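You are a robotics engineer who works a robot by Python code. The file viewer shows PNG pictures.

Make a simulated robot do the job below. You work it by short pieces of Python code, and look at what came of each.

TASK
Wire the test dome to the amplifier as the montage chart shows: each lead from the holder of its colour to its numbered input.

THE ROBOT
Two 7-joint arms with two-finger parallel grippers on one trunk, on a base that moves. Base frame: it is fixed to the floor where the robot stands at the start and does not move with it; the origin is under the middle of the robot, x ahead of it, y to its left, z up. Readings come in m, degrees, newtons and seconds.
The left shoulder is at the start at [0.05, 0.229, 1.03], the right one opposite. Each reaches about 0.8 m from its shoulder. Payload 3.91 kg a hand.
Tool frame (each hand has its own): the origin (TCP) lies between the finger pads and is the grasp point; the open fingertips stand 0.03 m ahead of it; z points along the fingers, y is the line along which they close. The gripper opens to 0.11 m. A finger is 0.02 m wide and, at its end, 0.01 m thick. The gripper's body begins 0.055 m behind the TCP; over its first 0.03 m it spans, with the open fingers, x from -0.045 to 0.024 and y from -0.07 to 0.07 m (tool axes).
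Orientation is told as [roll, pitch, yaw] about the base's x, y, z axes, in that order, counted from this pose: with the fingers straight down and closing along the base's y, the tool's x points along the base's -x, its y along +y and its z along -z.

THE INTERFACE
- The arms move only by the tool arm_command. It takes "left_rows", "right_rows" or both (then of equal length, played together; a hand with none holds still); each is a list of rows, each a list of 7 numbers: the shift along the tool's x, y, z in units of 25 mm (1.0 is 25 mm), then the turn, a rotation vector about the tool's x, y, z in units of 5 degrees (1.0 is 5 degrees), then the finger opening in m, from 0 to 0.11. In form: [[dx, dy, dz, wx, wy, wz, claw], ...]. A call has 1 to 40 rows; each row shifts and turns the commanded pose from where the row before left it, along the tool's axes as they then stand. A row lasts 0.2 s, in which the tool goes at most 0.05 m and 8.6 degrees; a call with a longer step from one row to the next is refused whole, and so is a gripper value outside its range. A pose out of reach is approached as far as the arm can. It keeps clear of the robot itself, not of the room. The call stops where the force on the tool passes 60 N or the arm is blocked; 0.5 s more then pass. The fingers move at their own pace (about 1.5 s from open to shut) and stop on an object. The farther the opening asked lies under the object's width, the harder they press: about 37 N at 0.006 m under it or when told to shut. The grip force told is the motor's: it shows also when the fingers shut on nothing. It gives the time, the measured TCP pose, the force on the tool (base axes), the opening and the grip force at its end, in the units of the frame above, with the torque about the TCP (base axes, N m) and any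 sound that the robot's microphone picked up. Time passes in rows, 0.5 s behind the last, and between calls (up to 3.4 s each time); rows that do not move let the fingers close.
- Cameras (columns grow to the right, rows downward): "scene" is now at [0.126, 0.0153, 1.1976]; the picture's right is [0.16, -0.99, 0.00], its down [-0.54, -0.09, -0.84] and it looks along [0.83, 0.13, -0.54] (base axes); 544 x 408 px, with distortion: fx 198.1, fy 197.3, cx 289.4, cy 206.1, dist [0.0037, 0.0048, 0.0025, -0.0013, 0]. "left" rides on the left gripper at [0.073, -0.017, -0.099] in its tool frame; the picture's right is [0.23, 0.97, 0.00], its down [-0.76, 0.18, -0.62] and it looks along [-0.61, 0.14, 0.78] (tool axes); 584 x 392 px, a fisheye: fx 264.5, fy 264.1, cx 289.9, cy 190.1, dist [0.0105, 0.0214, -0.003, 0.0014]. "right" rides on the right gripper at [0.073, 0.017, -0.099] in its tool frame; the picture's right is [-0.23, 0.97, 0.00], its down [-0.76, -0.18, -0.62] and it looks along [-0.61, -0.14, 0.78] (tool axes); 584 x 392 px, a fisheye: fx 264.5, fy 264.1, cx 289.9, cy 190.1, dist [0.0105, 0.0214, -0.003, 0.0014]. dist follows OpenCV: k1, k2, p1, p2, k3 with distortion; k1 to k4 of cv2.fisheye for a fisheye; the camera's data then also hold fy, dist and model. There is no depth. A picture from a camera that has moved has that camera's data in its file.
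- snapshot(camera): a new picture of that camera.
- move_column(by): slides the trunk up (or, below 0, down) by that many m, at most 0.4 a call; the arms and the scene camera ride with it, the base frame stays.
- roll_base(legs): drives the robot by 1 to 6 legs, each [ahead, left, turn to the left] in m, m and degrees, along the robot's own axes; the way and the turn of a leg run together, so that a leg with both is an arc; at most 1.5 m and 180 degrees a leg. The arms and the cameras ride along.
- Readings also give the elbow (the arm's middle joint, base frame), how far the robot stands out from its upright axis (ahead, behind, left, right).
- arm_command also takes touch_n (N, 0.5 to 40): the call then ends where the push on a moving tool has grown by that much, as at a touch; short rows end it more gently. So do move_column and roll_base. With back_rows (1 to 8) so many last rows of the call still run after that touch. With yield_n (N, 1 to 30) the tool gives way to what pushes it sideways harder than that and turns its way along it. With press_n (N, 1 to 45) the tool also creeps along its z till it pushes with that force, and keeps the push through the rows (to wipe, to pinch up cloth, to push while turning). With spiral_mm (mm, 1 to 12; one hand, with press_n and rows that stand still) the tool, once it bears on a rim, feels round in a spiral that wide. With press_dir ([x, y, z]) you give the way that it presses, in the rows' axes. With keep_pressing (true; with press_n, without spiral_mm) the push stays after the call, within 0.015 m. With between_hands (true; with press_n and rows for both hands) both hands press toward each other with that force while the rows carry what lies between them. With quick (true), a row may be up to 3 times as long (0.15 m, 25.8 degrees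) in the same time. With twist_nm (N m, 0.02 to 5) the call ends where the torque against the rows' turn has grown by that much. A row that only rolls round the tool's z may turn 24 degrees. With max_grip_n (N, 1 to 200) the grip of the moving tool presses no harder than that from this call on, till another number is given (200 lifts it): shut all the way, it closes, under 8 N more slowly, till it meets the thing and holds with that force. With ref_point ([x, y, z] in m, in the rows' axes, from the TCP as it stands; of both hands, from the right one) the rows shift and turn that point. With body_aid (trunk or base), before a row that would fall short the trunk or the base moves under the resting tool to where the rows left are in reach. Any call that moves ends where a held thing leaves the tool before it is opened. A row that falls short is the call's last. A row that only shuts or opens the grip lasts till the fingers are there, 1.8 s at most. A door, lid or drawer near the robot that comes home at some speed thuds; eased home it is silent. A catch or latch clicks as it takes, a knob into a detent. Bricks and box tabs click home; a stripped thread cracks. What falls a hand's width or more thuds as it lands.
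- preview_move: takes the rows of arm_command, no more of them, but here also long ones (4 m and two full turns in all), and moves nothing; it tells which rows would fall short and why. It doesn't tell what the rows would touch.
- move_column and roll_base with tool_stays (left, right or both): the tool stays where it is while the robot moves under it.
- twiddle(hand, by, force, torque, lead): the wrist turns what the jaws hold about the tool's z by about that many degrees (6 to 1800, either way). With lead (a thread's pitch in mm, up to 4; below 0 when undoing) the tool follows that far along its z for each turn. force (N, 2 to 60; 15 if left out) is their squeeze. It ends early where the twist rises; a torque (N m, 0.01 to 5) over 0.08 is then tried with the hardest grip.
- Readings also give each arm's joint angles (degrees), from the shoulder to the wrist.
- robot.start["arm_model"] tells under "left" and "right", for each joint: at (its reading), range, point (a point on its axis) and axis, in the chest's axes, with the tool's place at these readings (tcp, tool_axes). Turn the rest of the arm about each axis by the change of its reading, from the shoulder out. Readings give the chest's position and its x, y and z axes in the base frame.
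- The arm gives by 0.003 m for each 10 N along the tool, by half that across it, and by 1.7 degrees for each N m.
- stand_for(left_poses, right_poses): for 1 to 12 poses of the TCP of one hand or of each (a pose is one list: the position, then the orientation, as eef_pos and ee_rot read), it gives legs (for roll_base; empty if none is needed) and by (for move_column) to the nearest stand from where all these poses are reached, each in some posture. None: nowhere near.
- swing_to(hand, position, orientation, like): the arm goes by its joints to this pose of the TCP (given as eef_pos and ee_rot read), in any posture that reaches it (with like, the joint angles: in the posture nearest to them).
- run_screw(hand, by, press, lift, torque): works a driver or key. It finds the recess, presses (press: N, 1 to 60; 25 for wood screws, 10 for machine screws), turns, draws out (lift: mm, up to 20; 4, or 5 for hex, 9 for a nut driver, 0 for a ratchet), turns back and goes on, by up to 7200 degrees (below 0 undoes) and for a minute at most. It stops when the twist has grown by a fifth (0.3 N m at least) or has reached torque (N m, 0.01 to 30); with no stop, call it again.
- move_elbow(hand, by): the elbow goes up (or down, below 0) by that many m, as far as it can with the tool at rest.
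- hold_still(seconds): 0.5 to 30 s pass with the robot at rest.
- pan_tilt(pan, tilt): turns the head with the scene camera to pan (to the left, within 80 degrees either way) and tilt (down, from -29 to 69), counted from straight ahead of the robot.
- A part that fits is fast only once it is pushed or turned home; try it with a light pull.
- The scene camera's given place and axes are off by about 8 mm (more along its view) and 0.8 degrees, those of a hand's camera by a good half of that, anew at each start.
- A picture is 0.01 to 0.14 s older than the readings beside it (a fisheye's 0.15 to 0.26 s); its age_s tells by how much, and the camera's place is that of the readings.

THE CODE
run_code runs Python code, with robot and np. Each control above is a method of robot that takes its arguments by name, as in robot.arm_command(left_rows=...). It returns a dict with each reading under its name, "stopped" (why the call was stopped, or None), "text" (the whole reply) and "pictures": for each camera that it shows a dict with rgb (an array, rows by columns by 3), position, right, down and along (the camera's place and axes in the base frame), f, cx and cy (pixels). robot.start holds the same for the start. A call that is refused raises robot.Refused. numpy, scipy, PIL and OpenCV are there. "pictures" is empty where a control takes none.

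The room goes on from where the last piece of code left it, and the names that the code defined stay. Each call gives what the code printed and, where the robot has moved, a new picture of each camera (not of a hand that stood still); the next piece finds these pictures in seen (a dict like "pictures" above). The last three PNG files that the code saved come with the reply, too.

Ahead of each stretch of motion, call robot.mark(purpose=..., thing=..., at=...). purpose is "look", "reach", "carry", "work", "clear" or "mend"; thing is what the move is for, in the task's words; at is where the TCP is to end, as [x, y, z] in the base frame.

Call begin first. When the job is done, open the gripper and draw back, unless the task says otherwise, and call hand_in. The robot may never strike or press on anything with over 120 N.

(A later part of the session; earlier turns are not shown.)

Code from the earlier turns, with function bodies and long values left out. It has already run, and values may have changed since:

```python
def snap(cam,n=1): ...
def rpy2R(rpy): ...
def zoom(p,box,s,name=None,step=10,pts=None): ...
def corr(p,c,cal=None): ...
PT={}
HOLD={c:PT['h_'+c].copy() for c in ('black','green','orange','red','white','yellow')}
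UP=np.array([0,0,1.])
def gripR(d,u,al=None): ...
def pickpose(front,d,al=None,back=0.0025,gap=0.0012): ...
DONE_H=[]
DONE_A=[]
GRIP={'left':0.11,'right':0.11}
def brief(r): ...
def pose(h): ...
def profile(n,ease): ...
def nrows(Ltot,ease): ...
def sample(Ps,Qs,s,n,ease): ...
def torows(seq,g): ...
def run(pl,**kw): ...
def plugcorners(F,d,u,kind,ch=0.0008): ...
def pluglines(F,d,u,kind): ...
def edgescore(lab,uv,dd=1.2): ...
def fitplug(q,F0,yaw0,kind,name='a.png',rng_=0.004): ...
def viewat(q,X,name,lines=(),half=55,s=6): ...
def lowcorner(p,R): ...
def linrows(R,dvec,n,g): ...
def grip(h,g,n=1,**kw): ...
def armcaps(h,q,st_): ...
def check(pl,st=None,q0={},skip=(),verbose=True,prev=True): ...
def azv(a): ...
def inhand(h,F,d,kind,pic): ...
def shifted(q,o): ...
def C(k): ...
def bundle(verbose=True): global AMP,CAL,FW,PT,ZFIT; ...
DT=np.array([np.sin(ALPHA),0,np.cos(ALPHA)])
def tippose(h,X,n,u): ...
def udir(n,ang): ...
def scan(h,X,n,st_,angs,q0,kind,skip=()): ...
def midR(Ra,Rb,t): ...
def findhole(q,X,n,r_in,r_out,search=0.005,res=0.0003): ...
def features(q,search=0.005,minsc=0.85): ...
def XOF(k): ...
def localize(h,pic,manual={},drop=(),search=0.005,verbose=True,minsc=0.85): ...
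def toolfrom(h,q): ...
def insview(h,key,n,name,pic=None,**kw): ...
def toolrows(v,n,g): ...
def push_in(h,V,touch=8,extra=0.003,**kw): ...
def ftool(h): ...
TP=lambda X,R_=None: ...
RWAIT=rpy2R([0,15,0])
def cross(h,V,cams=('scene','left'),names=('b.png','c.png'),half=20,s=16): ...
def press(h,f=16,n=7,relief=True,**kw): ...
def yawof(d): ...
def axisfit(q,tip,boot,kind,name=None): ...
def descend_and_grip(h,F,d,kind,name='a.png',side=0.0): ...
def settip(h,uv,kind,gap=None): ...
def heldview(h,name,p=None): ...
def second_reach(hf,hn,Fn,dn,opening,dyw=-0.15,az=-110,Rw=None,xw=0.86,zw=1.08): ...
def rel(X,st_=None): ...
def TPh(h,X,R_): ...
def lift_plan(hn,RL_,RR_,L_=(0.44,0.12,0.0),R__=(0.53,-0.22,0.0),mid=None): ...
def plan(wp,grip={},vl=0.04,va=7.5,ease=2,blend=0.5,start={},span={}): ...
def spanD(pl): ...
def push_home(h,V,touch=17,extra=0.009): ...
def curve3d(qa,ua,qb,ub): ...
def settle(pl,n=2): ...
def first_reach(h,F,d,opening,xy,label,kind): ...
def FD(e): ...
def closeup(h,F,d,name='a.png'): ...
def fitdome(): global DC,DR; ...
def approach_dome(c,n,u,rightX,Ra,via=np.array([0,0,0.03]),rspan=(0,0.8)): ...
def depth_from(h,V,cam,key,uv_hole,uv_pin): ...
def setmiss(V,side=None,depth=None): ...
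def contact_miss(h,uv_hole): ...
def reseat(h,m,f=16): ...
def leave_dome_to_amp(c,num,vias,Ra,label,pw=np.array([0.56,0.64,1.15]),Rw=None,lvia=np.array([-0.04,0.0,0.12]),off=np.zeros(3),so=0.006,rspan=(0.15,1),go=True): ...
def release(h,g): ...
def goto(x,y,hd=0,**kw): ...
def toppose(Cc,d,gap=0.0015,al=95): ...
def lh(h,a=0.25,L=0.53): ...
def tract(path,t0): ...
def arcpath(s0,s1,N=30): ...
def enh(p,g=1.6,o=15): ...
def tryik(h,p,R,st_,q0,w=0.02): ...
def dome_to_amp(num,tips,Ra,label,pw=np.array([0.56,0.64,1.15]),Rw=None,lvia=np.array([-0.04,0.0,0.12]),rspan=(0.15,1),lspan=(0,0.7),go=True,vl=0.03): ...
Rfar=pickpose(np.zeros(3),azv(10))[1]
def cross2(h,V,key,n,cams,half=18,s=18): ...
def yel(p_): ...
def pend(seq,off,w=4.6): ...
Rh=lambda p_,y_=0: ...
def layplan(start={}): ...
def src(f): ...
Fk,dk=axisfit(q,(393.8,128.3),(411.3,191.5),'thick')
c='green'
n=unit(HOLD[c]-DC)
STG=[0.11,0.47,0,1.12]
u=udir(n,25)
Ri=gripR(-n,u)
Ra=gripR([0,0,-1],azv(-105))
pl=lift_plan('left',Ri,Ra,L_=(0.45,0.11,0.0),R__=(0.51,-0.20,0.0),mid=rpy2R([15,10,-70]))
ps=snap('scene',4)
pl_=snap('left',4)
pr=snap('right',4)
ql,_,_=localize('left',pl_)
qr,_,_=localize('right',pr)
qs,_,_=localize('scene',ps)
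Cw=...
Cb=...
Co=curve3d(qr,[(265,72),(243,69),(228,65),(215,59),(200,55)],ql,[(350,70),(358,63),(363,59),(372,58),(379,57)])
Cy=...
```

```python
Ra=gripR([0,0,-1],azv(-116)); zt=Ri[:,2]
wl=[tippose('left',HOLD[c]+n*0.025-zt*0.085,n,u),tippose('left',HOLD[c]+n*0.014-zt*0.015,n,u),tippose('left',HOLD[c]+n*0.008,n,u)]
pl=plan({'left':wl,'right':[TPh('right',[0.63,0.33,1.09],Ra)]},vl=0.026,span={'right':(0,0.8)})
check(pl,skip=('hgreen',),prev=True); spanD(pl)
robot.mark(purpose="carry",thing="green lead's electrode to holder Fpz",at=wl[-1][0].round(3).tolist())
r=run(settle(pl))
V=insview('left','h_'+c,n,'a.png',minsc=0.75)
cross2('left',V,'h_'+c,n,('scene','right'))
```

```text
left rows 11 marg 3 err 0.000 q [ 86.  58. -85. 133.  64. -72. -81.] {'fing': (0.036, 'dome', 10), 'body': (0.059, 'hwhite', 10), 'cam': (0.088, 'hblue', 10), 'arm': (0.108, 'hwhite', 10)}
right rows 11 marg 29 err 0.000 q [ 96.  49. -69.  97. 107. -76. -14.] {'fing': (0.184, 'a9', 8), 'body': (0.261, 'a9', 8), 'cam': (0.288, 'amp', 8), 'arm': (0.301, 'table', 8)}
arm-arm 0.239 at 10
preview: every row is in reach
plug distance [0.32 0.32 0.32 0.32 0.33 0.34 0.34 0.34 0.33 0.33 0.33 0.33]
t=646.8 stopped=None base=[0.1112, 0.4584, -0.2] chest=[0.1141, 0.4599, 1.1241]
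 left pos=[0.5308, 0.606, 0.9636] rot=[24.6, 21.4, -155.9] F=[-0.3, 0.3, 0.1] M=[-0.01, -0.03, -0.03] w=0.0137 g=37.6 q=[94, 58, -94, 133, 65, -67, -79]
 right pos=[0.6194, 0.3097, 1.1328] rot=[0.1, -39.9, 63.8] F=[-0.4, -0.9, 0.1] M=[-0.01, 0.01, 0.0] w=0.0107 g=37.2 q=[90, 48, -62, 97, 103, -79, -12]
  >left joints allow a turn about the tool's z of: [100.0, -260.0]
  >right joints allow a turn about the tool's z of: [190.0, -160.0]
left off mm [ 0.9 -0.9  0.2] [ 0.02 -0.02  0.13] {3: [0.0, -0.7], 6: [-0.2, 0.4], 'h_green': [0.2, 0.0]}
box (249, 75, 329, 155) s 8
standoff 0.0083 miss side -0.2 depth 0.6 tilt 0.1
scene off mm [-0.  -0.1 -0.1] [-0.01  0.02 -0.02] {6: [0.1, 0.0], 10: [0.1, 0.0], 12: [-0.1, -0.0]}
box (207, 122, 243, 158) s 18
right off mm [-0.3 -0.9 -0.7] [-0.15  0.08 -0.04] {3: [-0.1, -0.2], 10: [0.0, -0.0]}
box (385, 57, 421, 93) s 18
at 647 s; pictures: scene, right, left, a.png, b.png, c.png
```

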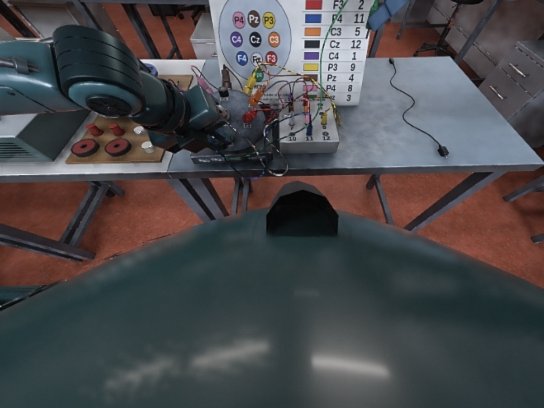

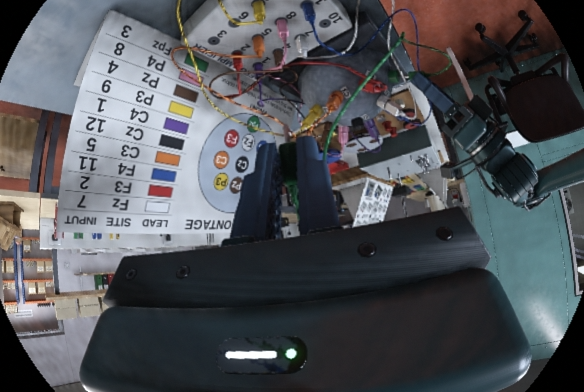

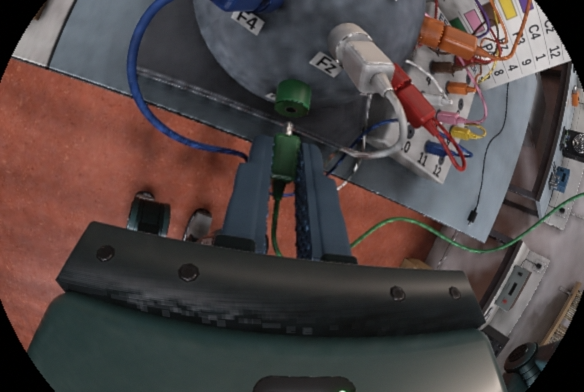

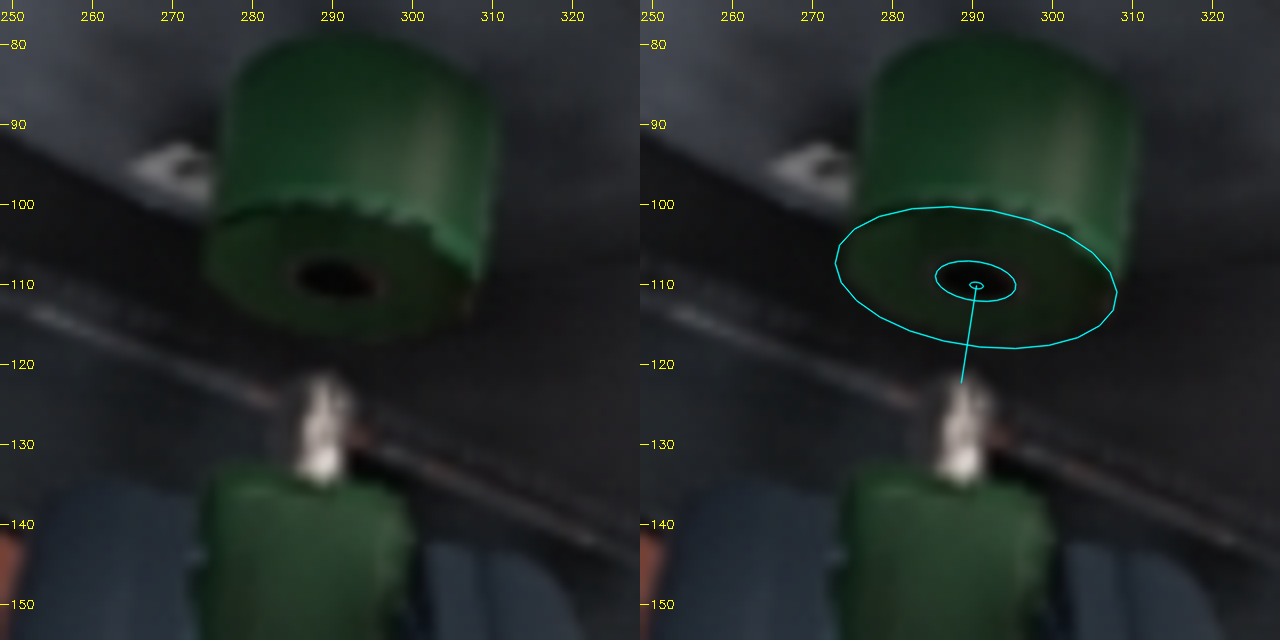

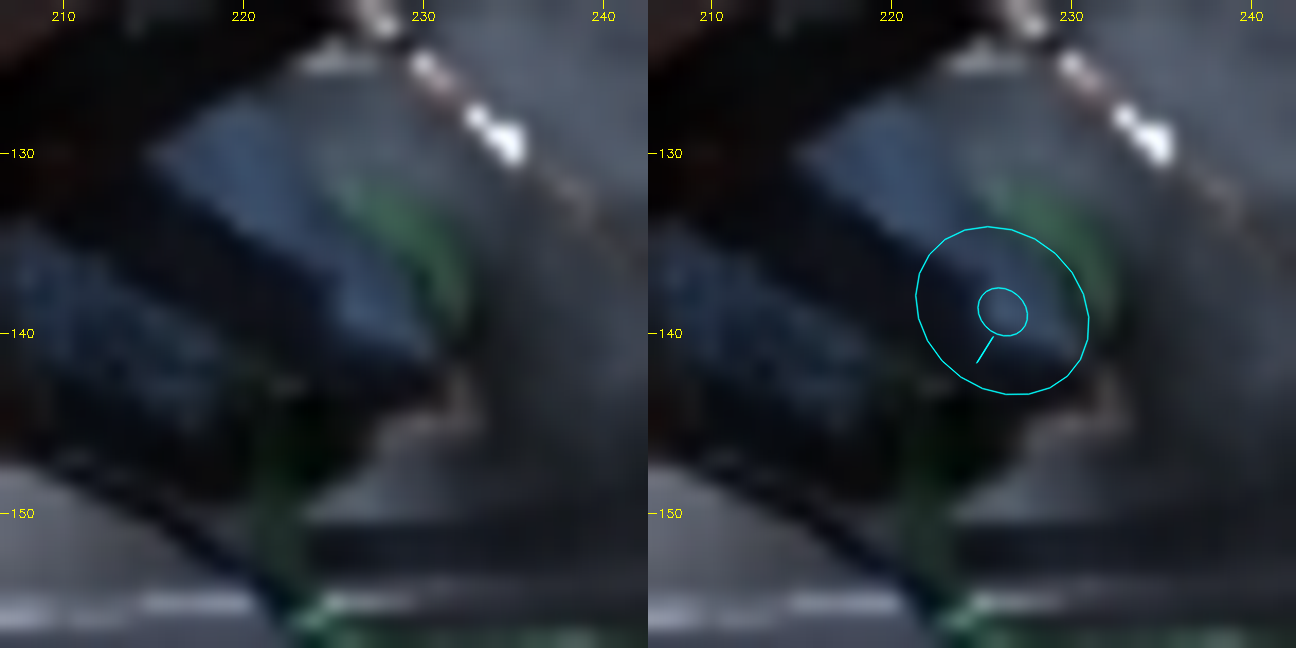

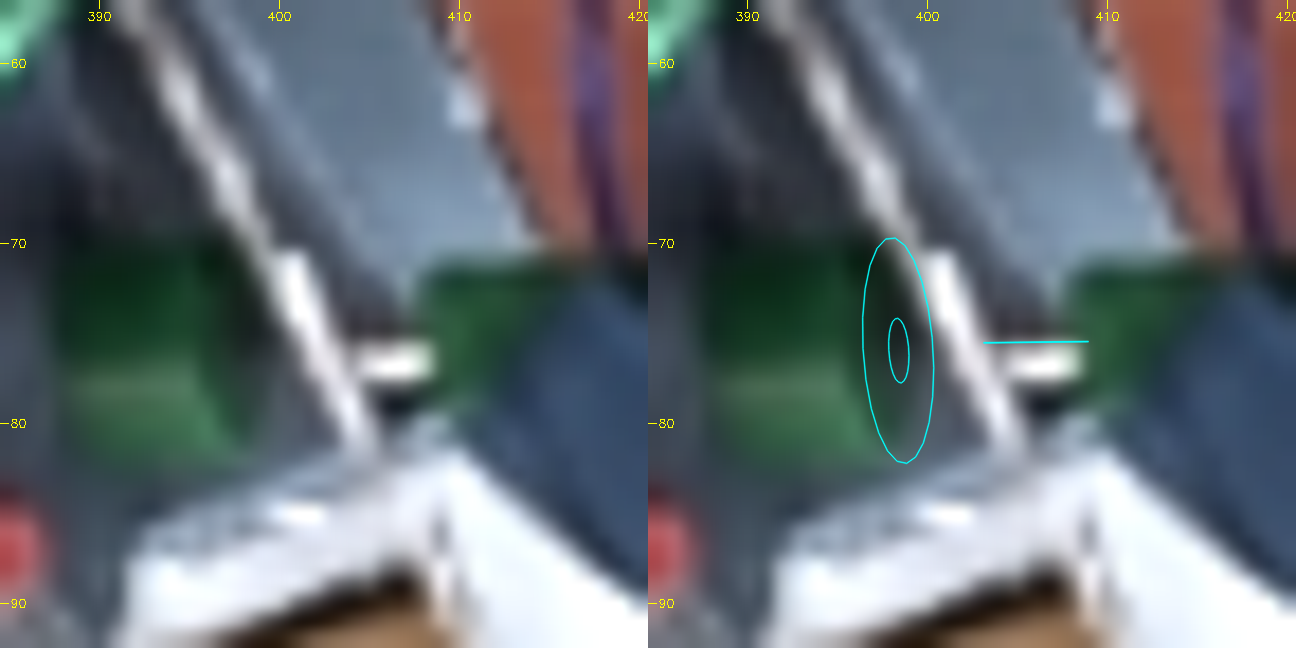

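```python
depth_from('left',V,'right','h_'+c,(397.6,76.0),(403,76.5))
q=enh(snap('right',12),1.8,0); zoom(q,(384,62,424,92),30,'a.png')
```

```text
px/mm depth -0.60 side 0.02 -> depth -1.0 mm
at 647 s; pictures: a.png
```

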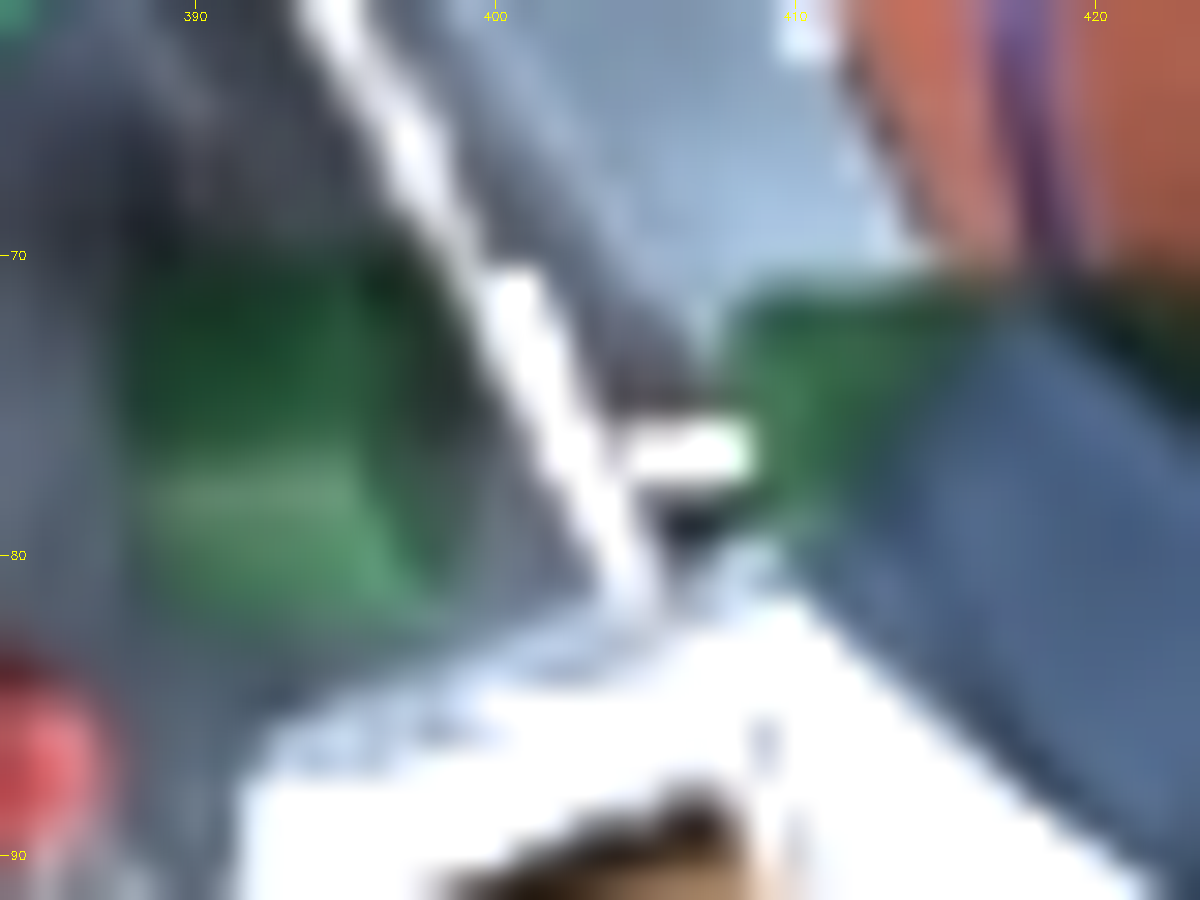

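```python
setmiss(V,side=-0.2,depth=0.2)
robot.mark(purpose="work",thing="push green electrode into holder Fpz",at=tippose('left',HOLD[c]-n*0.01,n,u)[0].round(3).tolist())
r=push_home('left',V,touch=16,extra=0.012)
V2=insview('left','h_'+c,n,'a.png',minsc=0.75,drop=('h_'+c,))
ps=snap('scene',4); zoom(enh(ps,1.2,0),(160,0,400,200),5,'b.png')
```

```text
t=650.9 stopped=stopped in row 18 (left hand): the force on the tool changed by as much as was asked; the commanded pose now lies on the row's line, as far along as the tool got base=[0.1113, 0.4584, -0.2] chest=[0.1137, 0.46, 1.124]
 left pos=[0.5481, 0.6074, 0.9567] rot=[24.3, 20.5, -156.0] F=[-4.6, 0.8, 0.7] M=[0.07, 0.21, -0.08] w=0.0137 g=37.1 q=[93, 57, -94, 129, 66, -66, -82]
 right pos=[0.619, 0.3096, 1.1332] rot=[0.1, -39.9, 63.8] F=[0.5, -0.9, 0.0] M=[-0.01, 0.0, 0.01] w=0.0107 g=37.5 q=[90, 48, -62, 97, 103, -79, -12]
  >left joints allow a turn about the tool's z of: [110.0, -260.0]
  >heard: snap
  >stopped in row 18 (left hand): the force on the tool changed by as much as was asked; the commanded pose now lies on the row's line, as far along as the tool got
force along pin 4.4 side -1.5 depth -0.7
left off mm [-0.4 -0.4  0.4] [-0.07  0.01 -0.08] {6: [0.1, 0.1]}
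box (248, 89, 328, 169) s 8
standoff -0.0099 miss side 0.8 depth 0.9 tilt 0.8
at 651 s; pictures: scene, left, a.png, b.png
```

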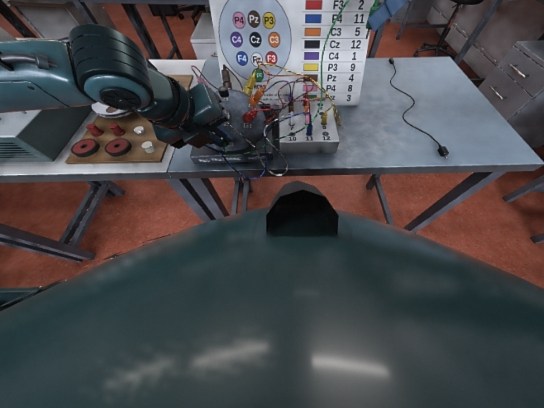

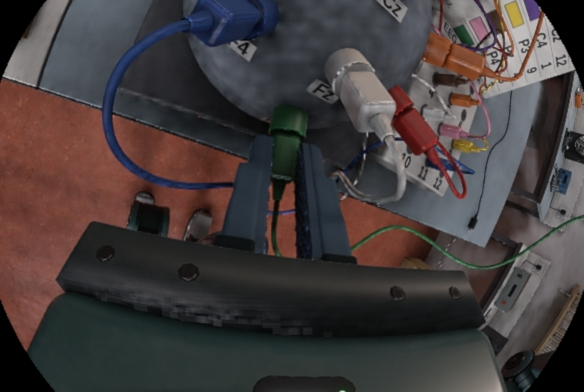

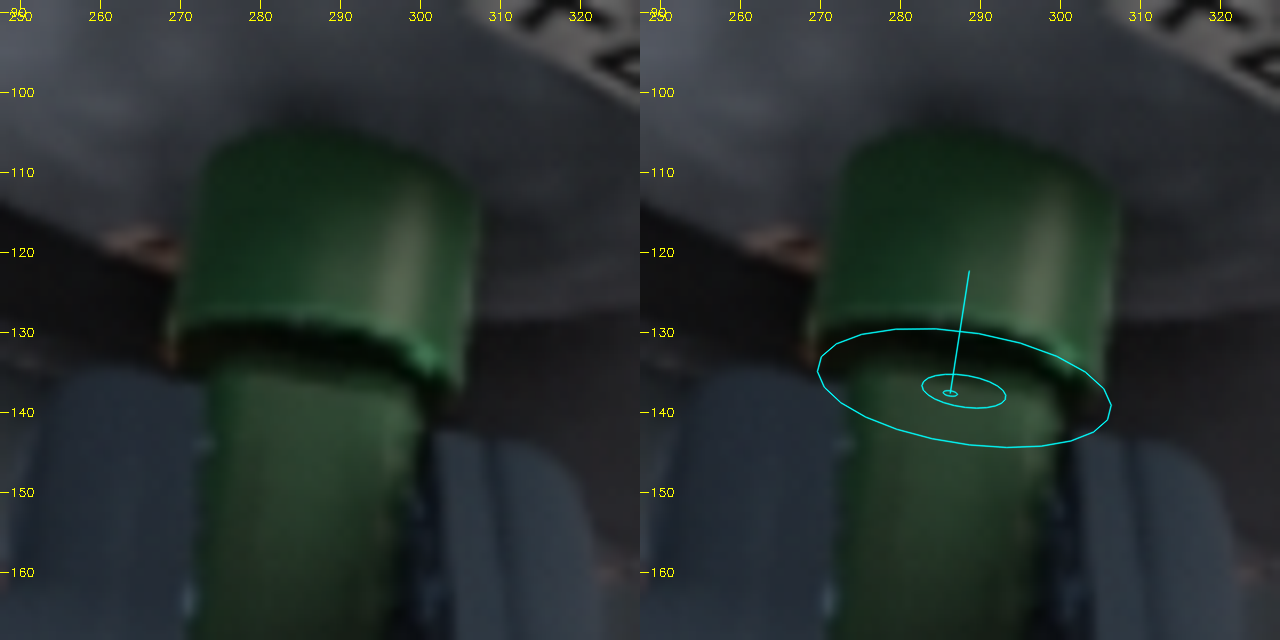

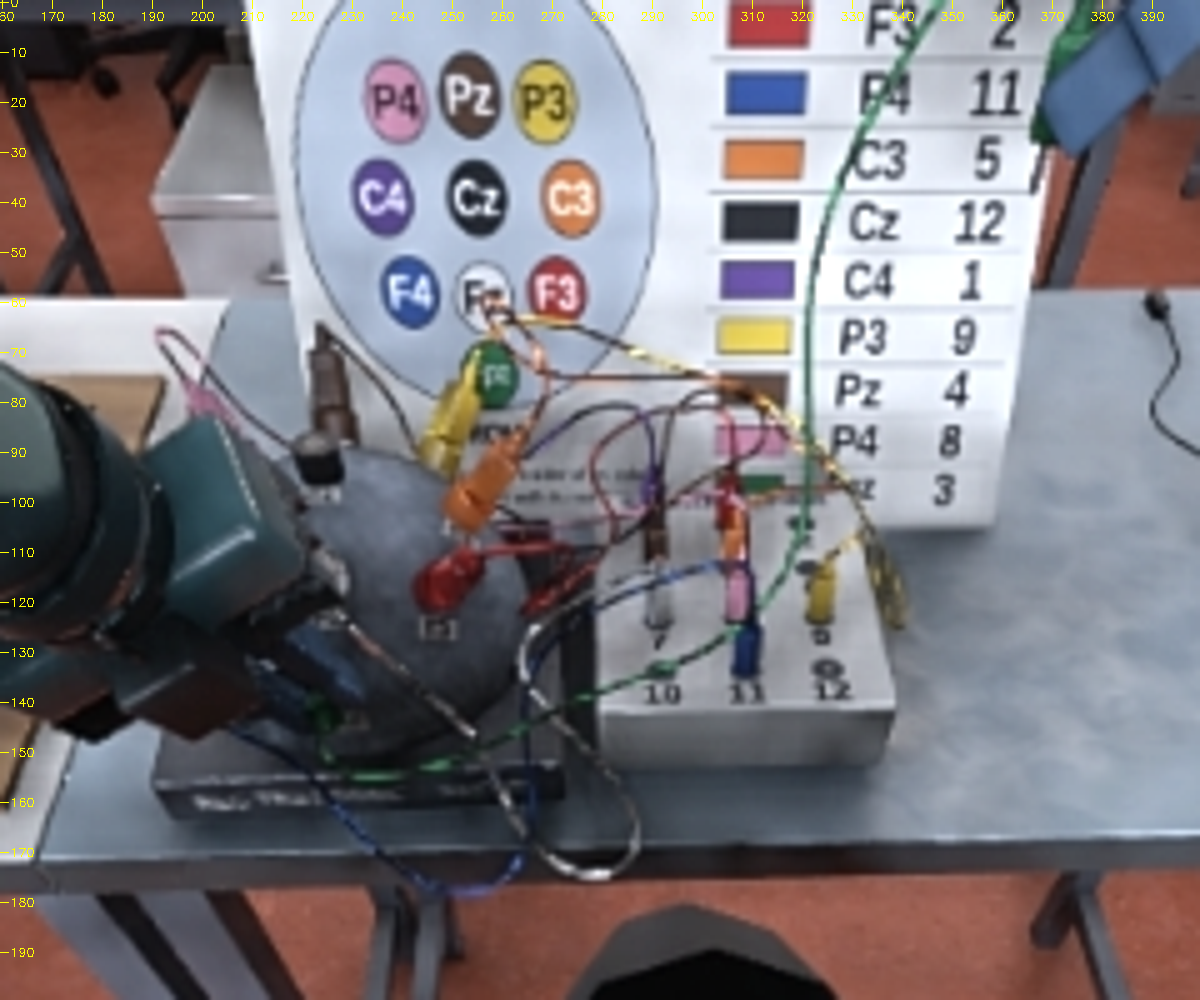

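```python
DONE_H.append('green')
tips=[(0.69,0.39,1.10),(0.755,0.385,1.06),(0.742,0.364,0.95),tuple(PT[3]+[-0.002,-0.002,0.02]),tuple(PT[3]+[0,0,0.008])]
Rw1=rpy2R([5,5,-85])
pl=dome_to_amp(3,tips,Ra,'green',go=False,pw=np.array([0.51,0.65,1.14]),Rw=Rw1,lvia=np.array([-0.04,0.03,0.11]),lspan=(0,1),rspan=(0.1,1))
```

```text
left rows 15 marg 11 err 0.000 q [ 132.   44. -102.  108.  117. -100.  -23.] {'fing': (-0.008, 'hgreen', 0), 'body': (0.048, 'hwhite', 0), 'cam': (0.082, 'hblue', 0), 'arm': (0.099, 'hwhite', 0)}
right rows 15 marg 38 err 0.000 q [ 71.  30. -63.  71.  89. -66. -33.] {'fing': (0.023, 'amp', 14), 'body': (0.056, 'a9', 14), 'cam': (0.1, 'a9', 14), 'arm': (0.117, 'a9', 14)}
arm-arm 0.223 at 4
preview: every row is in reach
at 651 s; pictures: scene
```

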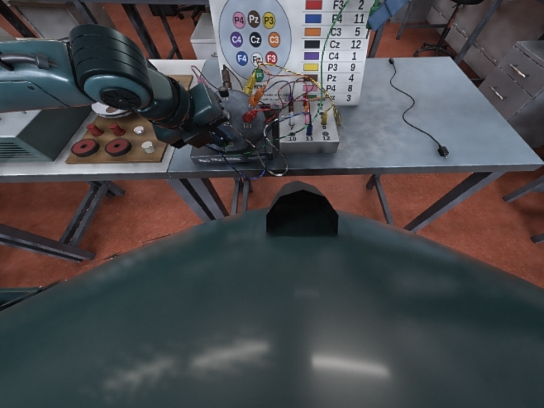

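```python
robot.mark(purpose="clear",thing="green lead's electrode",at=[0.51,0.65,1.14])
r=release('left',0.023)
r=dome_to_amp(3,tips,Ra,'green',go=True,pw=np.array([0.51,0.65,1.14]),Rw=Rw1,lvia=np.array([-0.04,0.03,0.11]),lspan=(0,0.9),rspan=(0.1,1),vl=0.026)
V=insview('right',3,UP,'a.png',minsc=0.8)
cross2('right',V,3,UP,('scene','left'))
```

```text
t=651.7 stopped=None base=[0.1113, 0.4584, -0.2] chest=[0.1141, 0.4599, 1.1241]
 left pos=[0.5499, 0.6062, 0.9572] rot=[24.4, 21.2, -156.2] F=[0.7, 0.0, -0.4] M=[0.03, -0.02, -0.02] w=0.0226 g=0.2 q=[93, 57, -94, 130, 65, -66, -82]
 right pos=[0.6194, 0.3095, 1.1329] rot=[0.1, -39.9, 63.8] F=[0.4, 0.0, 0.4] M=[0.0, 0.02, 0.02] w=0.0107 g=37.0 q=[90, 48, -62, 97, 103, -79, -12]
  >left joints allow a turn about the tool's z of: [110.0, -260.0]
t=655.6 stopped=None base=[0.1112, 0.4584, -0.2] chest=[0.1141, 0.4599, 1.1236]
 left pos=[0.509, 0.6496, 1.1403] rot=[5.1, 5.2, -84.7] F=[-0.5, -0.5, 0.1] M=[0.01, 0.0, -0.01] w=0.0226 g=0.0 q=[125, 45, -94, 108, 114, -105, -21]
 right pos=[0.7363, 0.3468, 0.9478] rot=[0.1, -39.9, 63.8] F=[0.3, -0.2, -0.2] M=[0.03, 0.0, 0.01] w=0.0107 g=37.0 q=[75, 31, -69, 70, 94, -63, -33]
  >left joints allow a turn about the tool's z of: [150.0, -210.0]
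  >right joints allow a turn about the tool's z of: [200.0, -140.0]
right off mm [ 0.2 -1.  -1.2] [-0.08 -0.04 -0.01] {3: [-0.1, 0.3], 6: [0.1, -0.3], 12: [-0.1, -0.0]}
box (245, 78, 325, 158) s 8
standoff 0.0084 miss side 1.7 depth -2.8 tilt 0.1
scene off mm [-0.1  0.  -0.1] [ 0.    0.02 -0.02] {6: [0.3, -0.0], 10: [-0.1, 0.0], 12: [-0.2, 0.0]}
box (303, 83, 339, 119) s 18
left off mm [0.7 0.  0.3] [-0.02 -0.11  0.04] {10: [0.4, 0.1], 12: [-0.2, -0.0]}
box (324, 237, 360, 273) s 18
at 656 s; pictures: scene, right, left, a.png, b.png, c.png
```

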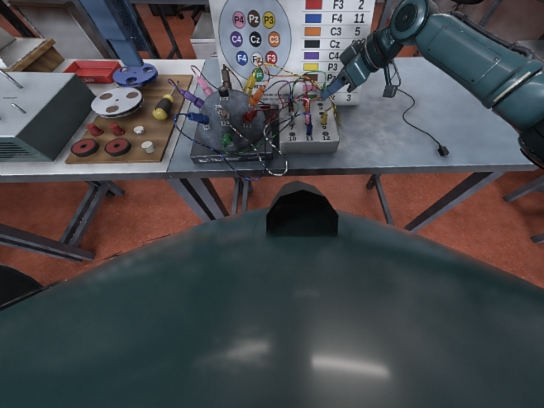

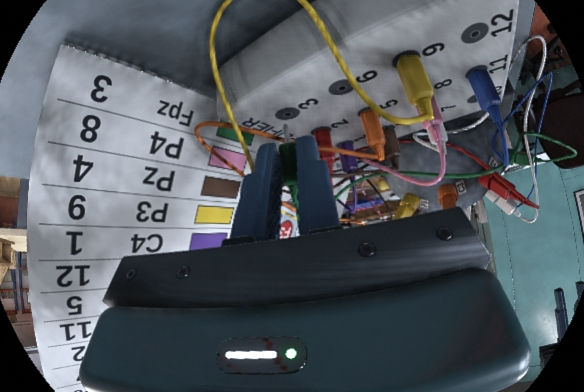

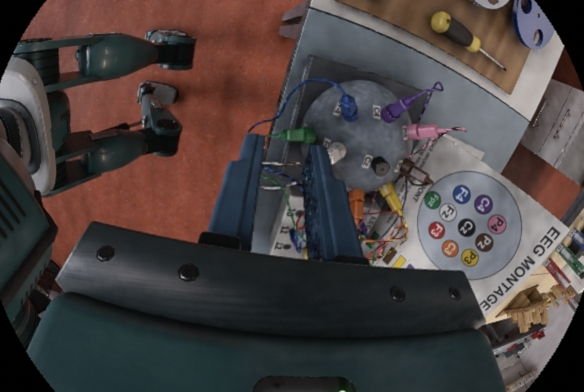

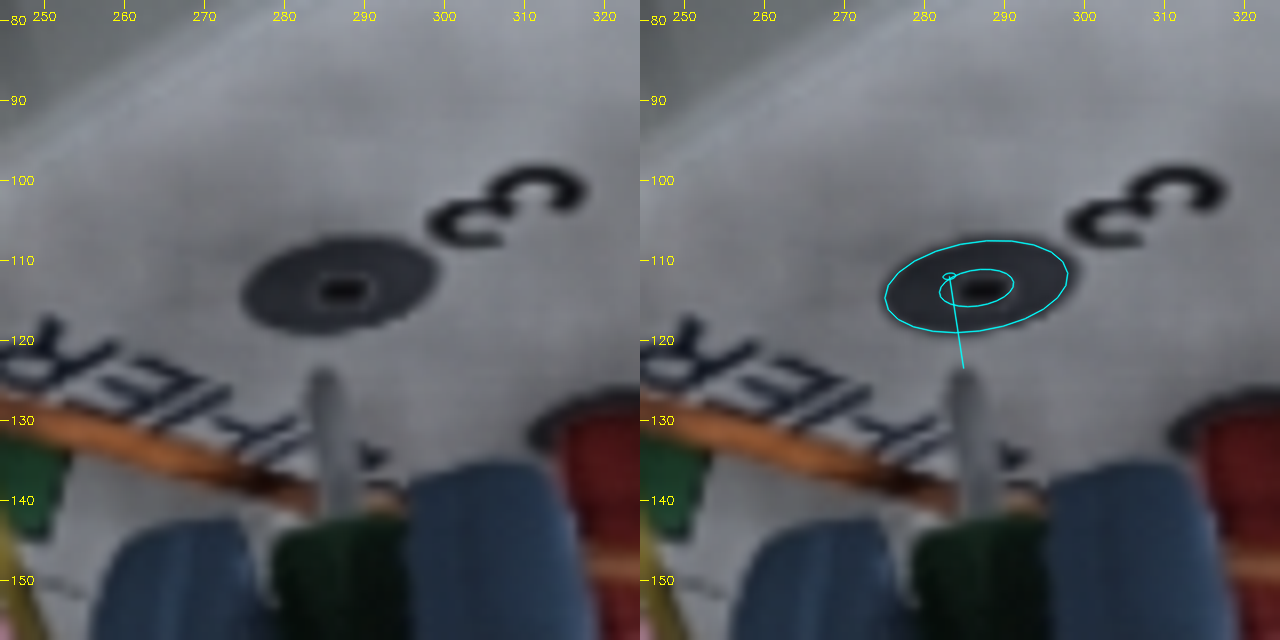

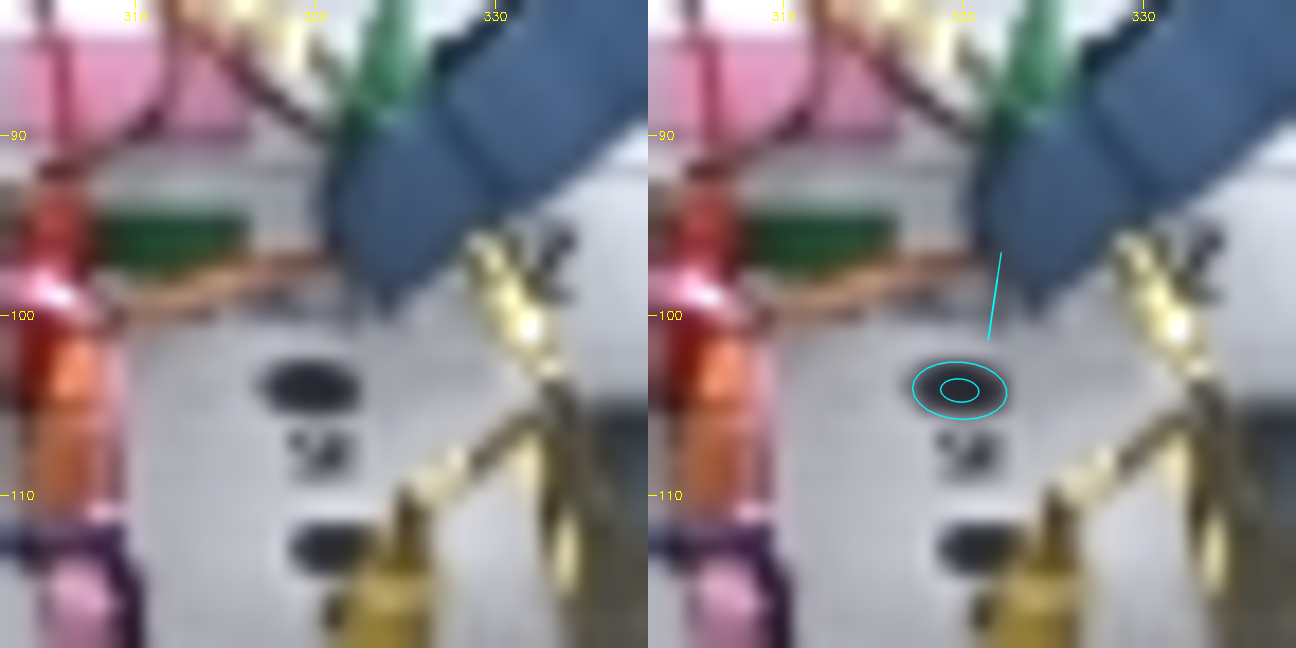

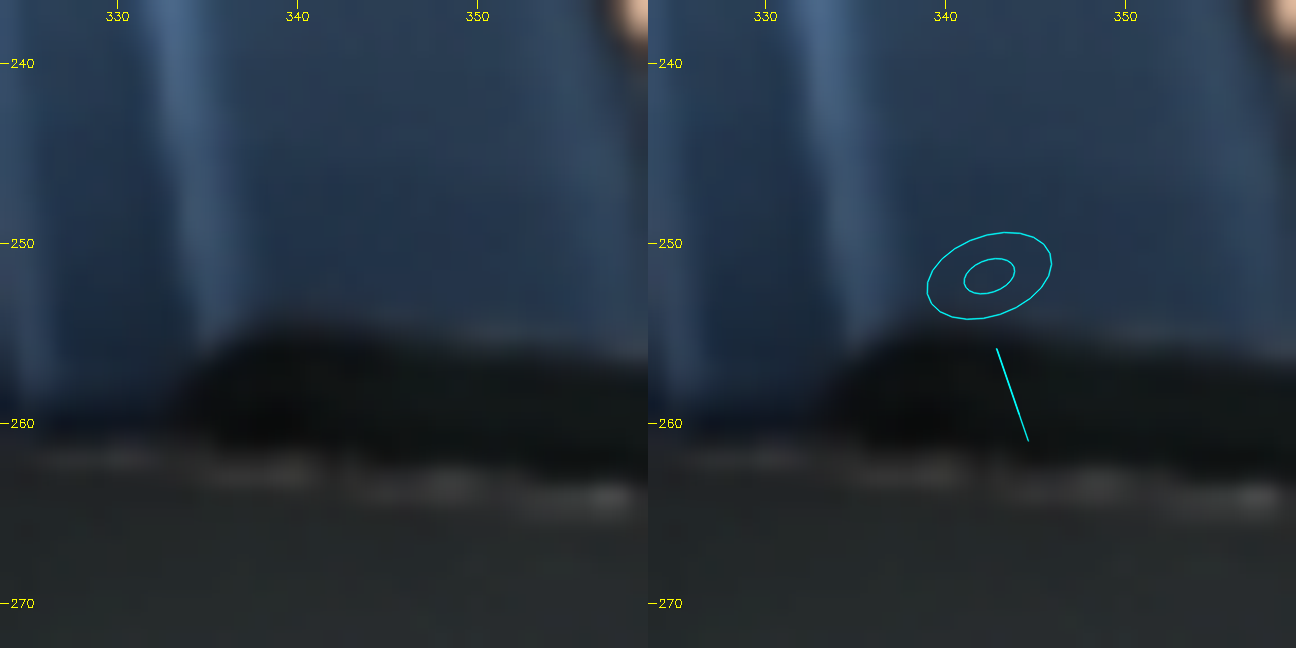

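```python
setmiss(V,side=2.0,depth=-2.6)
robot.mark(purpose="work",thing="push green plug into input 3",at=TPh('right',PT[3]-[0,0,0.014],Ra)[0].round(3).tolist())
r=push_home('right',V,touch=16,extra=0.012)
V2=insview('right',3,UP,'a.png',minsc=0.8,drop=(3,))
```

```text
t=660.2 stopped=stopped in row 21 (right hand): the force on the tool changed by as much as was asked; the commanded pose now lies on the row's line, as far along as the tool got base=[0.1112, 0.4584, -0.2] chest=[0.1136, 0.4597, 1.1233]
 left pos=[0.5095, 0.6494, 1.1405] rot=[5.1, 5.2, -84.7] F=[-0.8, 0.2, -0.3] M=[-0.02, 0.0, -0.01] w=0.0226 g=0.1 q=[125, 45, -94, 107, 114, -105, -21]
 right pos=[0.7347, 0.3498, 0.9242] rot=[-0.2, -40.2, 63.9] F=[-1.0, -3.2, 2.9] M=[-0.05, 0.0, -0.04] w=0.0107 g=37.2 q=[72, 31, -69, 70, 92, -61, -33]
  >right joints allow a turn about the tool's z of: [200.0, -130.0]
  >heard: snap
  >stopped in row 21 (right hand): the force on the tool changed by as much as was asked; the commanded pose now lies on the row's line, as far along as the tool got
force along pin 2.9 side -0.5 depth 3.3
right off mm [-0.9 -0.4 -0.5] [-0.04  0.13 -0.01] {6: [-0.1, -0.3], 12: [0.1, 0.2]}
box (245, 93, 325, 173) s 8
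standoff -0.0140 miss side -1.0 depth 0.3 tilt 0.2
at 660 s; pictures: scene, right, a.png
```

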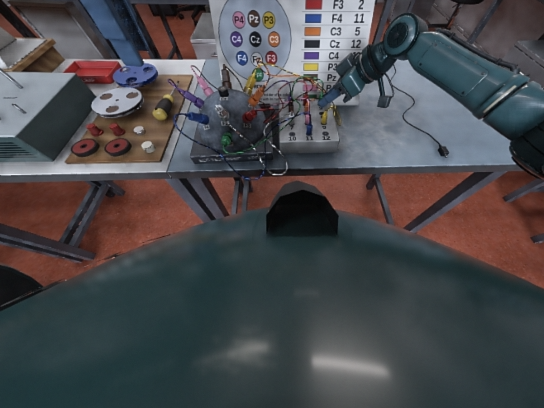

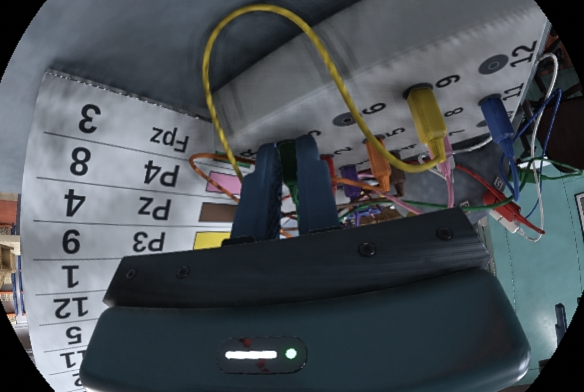

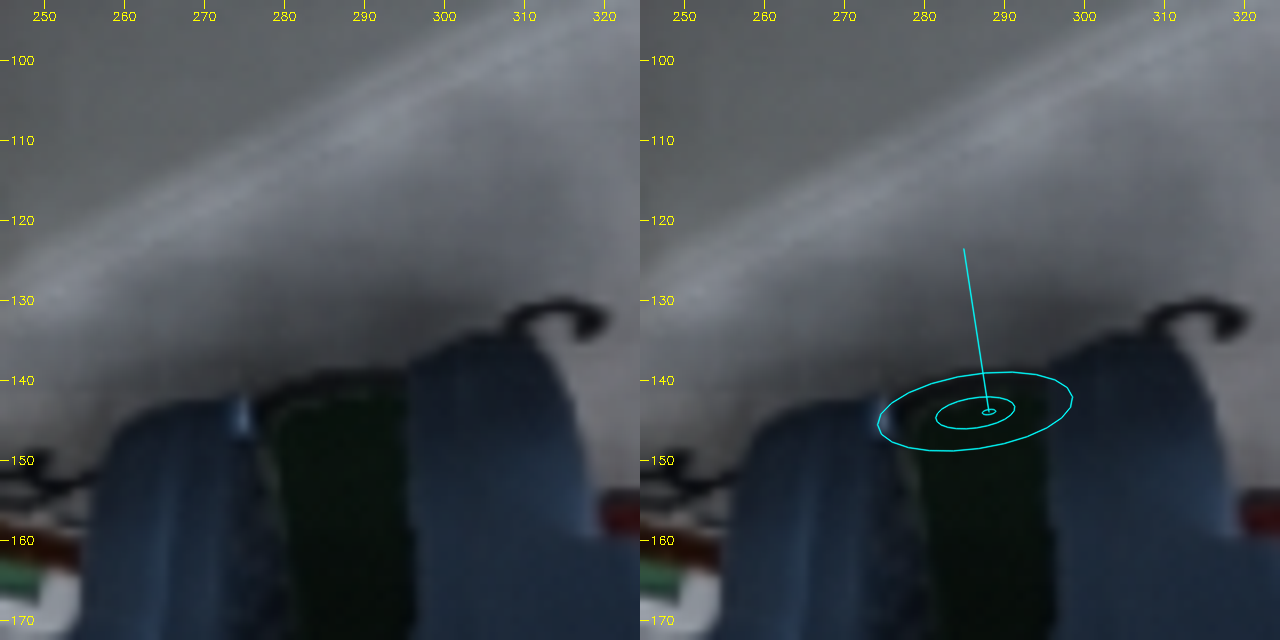

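```python
DONE_A.append(3)
robot.mark(purpose="clear",thing="green lead's plug",at=[0.68,0.20,1.10])
r=brief(robot.arm_command(right_rows=toolrows(-DT*0.001,1,0.0)+[[0,0,0,0,0,0,0.02]])); GRIP['right']=0.02
p,R=pose('right')
pl=plan({'right':[(p-R[:,2]*0.05+[0,0,0.012],R),(np.array([0.68,0.26,1.06]),midR(R,Rfar,0.3)),(np.array([0.68,0.20,1.10]),Rfar)],'left':[(np.array([0.49,0.64,1.15]),RWAIT)]},grip={'right':0.02,'left':0.0226},vl=0.035)
check(pl,prev=False)
r=run(pl)
ps=snap('scene',4); zoom(enh(ps,1.2,0),(160,40,360,200),6,'a.png')
```

```text
t=660.9 stopped=None base=[0.1112, 0.4584, -0.2] chest=[0.1139, 0.46, 1.1235]
 left pos=[0.5096, 0.6499, 1.1406] rot=[5.1, 5.2, -84.7] F=[-0.3, 0.0, -0.7] M=[0.01, 0.04, 0.0] w=0.0226 g=0.0 q=[125, 45, -94, 108, 114, -105, -21]
 right pos=[0.7351, 0.3532, 0.924] rot=[0.2, -40.1, 63.9] F=[-0.2, 0.1, 0.8] M=[-0.03, -0.01, 0.01] w=0.0199 g=0.1 q=[72, 30, -69, 70, 93, -61, -34]
  >right joints allow a turn about the tool's z of: [200.0, -130.0]
right rows 23 marg 35 err 0.000 q [ 100.   60.  -84.  108.   67.  -63. -137.] {'fing': (0.002, 'a3', 0), 'body': (0.05, 'a9', 0), 'cam': (0.093, 'table', 0), 'arm': (0.11, 'a9', 0)}
left rows 23 marg 7 err 0.000 q [ 129.   41. -103.   98.  134. -107.   59.] {'fing': (0.132, 'hwhite', 0), 'body': (0.197, 'hwhite', 21), 'cam': (0.268, 'hwhite', 0), 'arm': (0.254, 'hwhite', 11)}
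arm-arm 0.291 at 17
t=665.9 stopped=None base=[0.1112, 0.4584, -0.2] chest=[0.1133, 0.461, 1.124]
 left pos=[0.4903, 0.6415, 1.1499] rot=[-0.3, 15.2, -0.1] F=[0.9, -0.1, -0.9] M=[-0.02, 0.0, -0.02] w=0.0226 g=0.0 q=[135, 40, -112, 97, 137, -104, 55]
 right pos=[0.6802, 0.2007, 1.1012] rot=[0.4, 50.1, -169.5] F=[-0.1, 0.2, 0.2] M=[0.04, -0.01, -0.02] w=0.0199 g=0.0 q=[94, 60, -76, 108, 65, -66, -139]
  >left joints allow a turn about the tool's z of: [230.0, -130.0]
  >right joints allow a turn about the tool's z of: [360.0, -30.0]
at 666 s; pictures: scene, right, left, a.png
```

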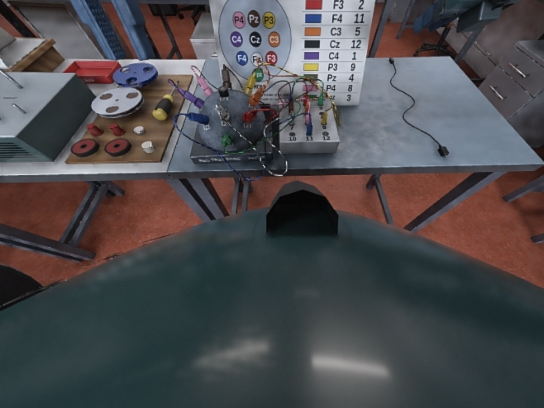

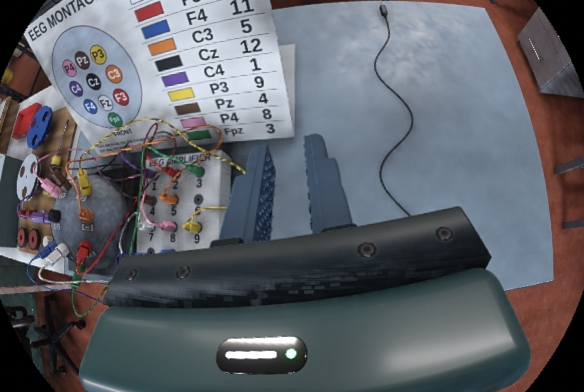

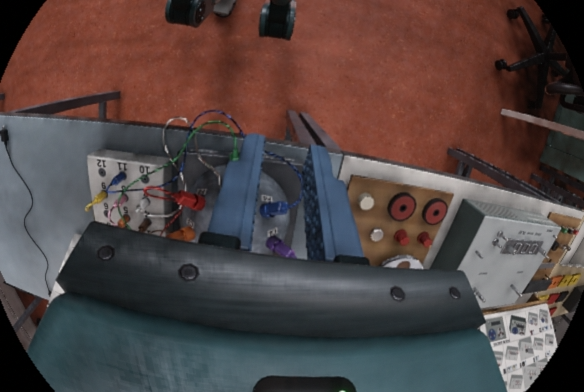

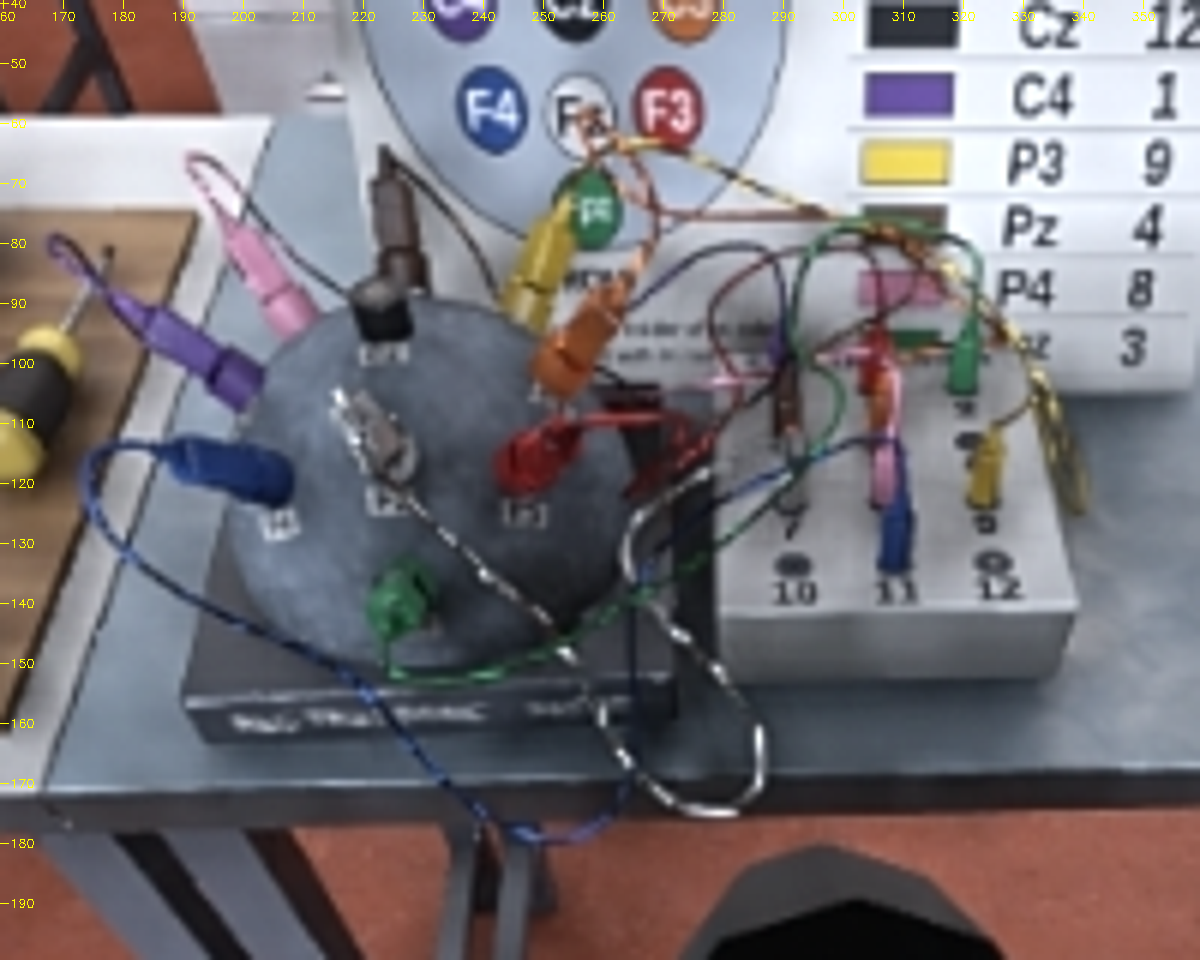

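```python
Ff,df=np.array([1.092,0.063,0.8555]),azv(1); Fn,dn=Fk+np.array([0,0,0]),dk
robot.mark(purpose="reach",thing="black lead's slim plug",at=pickpose(Ff,df)[0].round(3).tolist())
r=goto(0.305,0.125,0)
pl_=snap('left',4); pr=snap('right',4)
ql=corr(pl_,'left'); qr=corr(pr,'right')
viewat(qr,Ff-df*0.012,'a.png',pluglines(Ff,df,UP,'slim'),half=30,s=10); viewat(ql,Fn-dn*0.012,'b.png',pluglines(Fn,dn,UP,'thick'),half=35,s=9)
```

```text
t=669.5 stopped=None base=[0.306, 0.1194, 1.0] chest=[0.3081, 0.123, 1.1243]
 left pos=[0.6823, 0.312, 1.1505] rot=[-0.4, 15.1, 1.1] F=[0.4, -0.2, 0.5] M=[-0.02, -0.01, 0.04] w=0.0226 g=0.0 q=[135, 40, -112, 97, 137, -104, 55]
 right pos=[0.8795, -0.124, 1.1006] rot=[0.2, 50.0, -168.6] F=[-0.2, 0.0, 0.2] M=[-0.02, -0.01, -0.03] w=0.0199 g=0.2 q=[94, 60, -76, 108, 65, -66, -139]
box (181, 72, 241, 132) s 10
box (92, 0, 162, 70) s 9
at 670 s; pictures: scene, right, left, a.png, b.png
```

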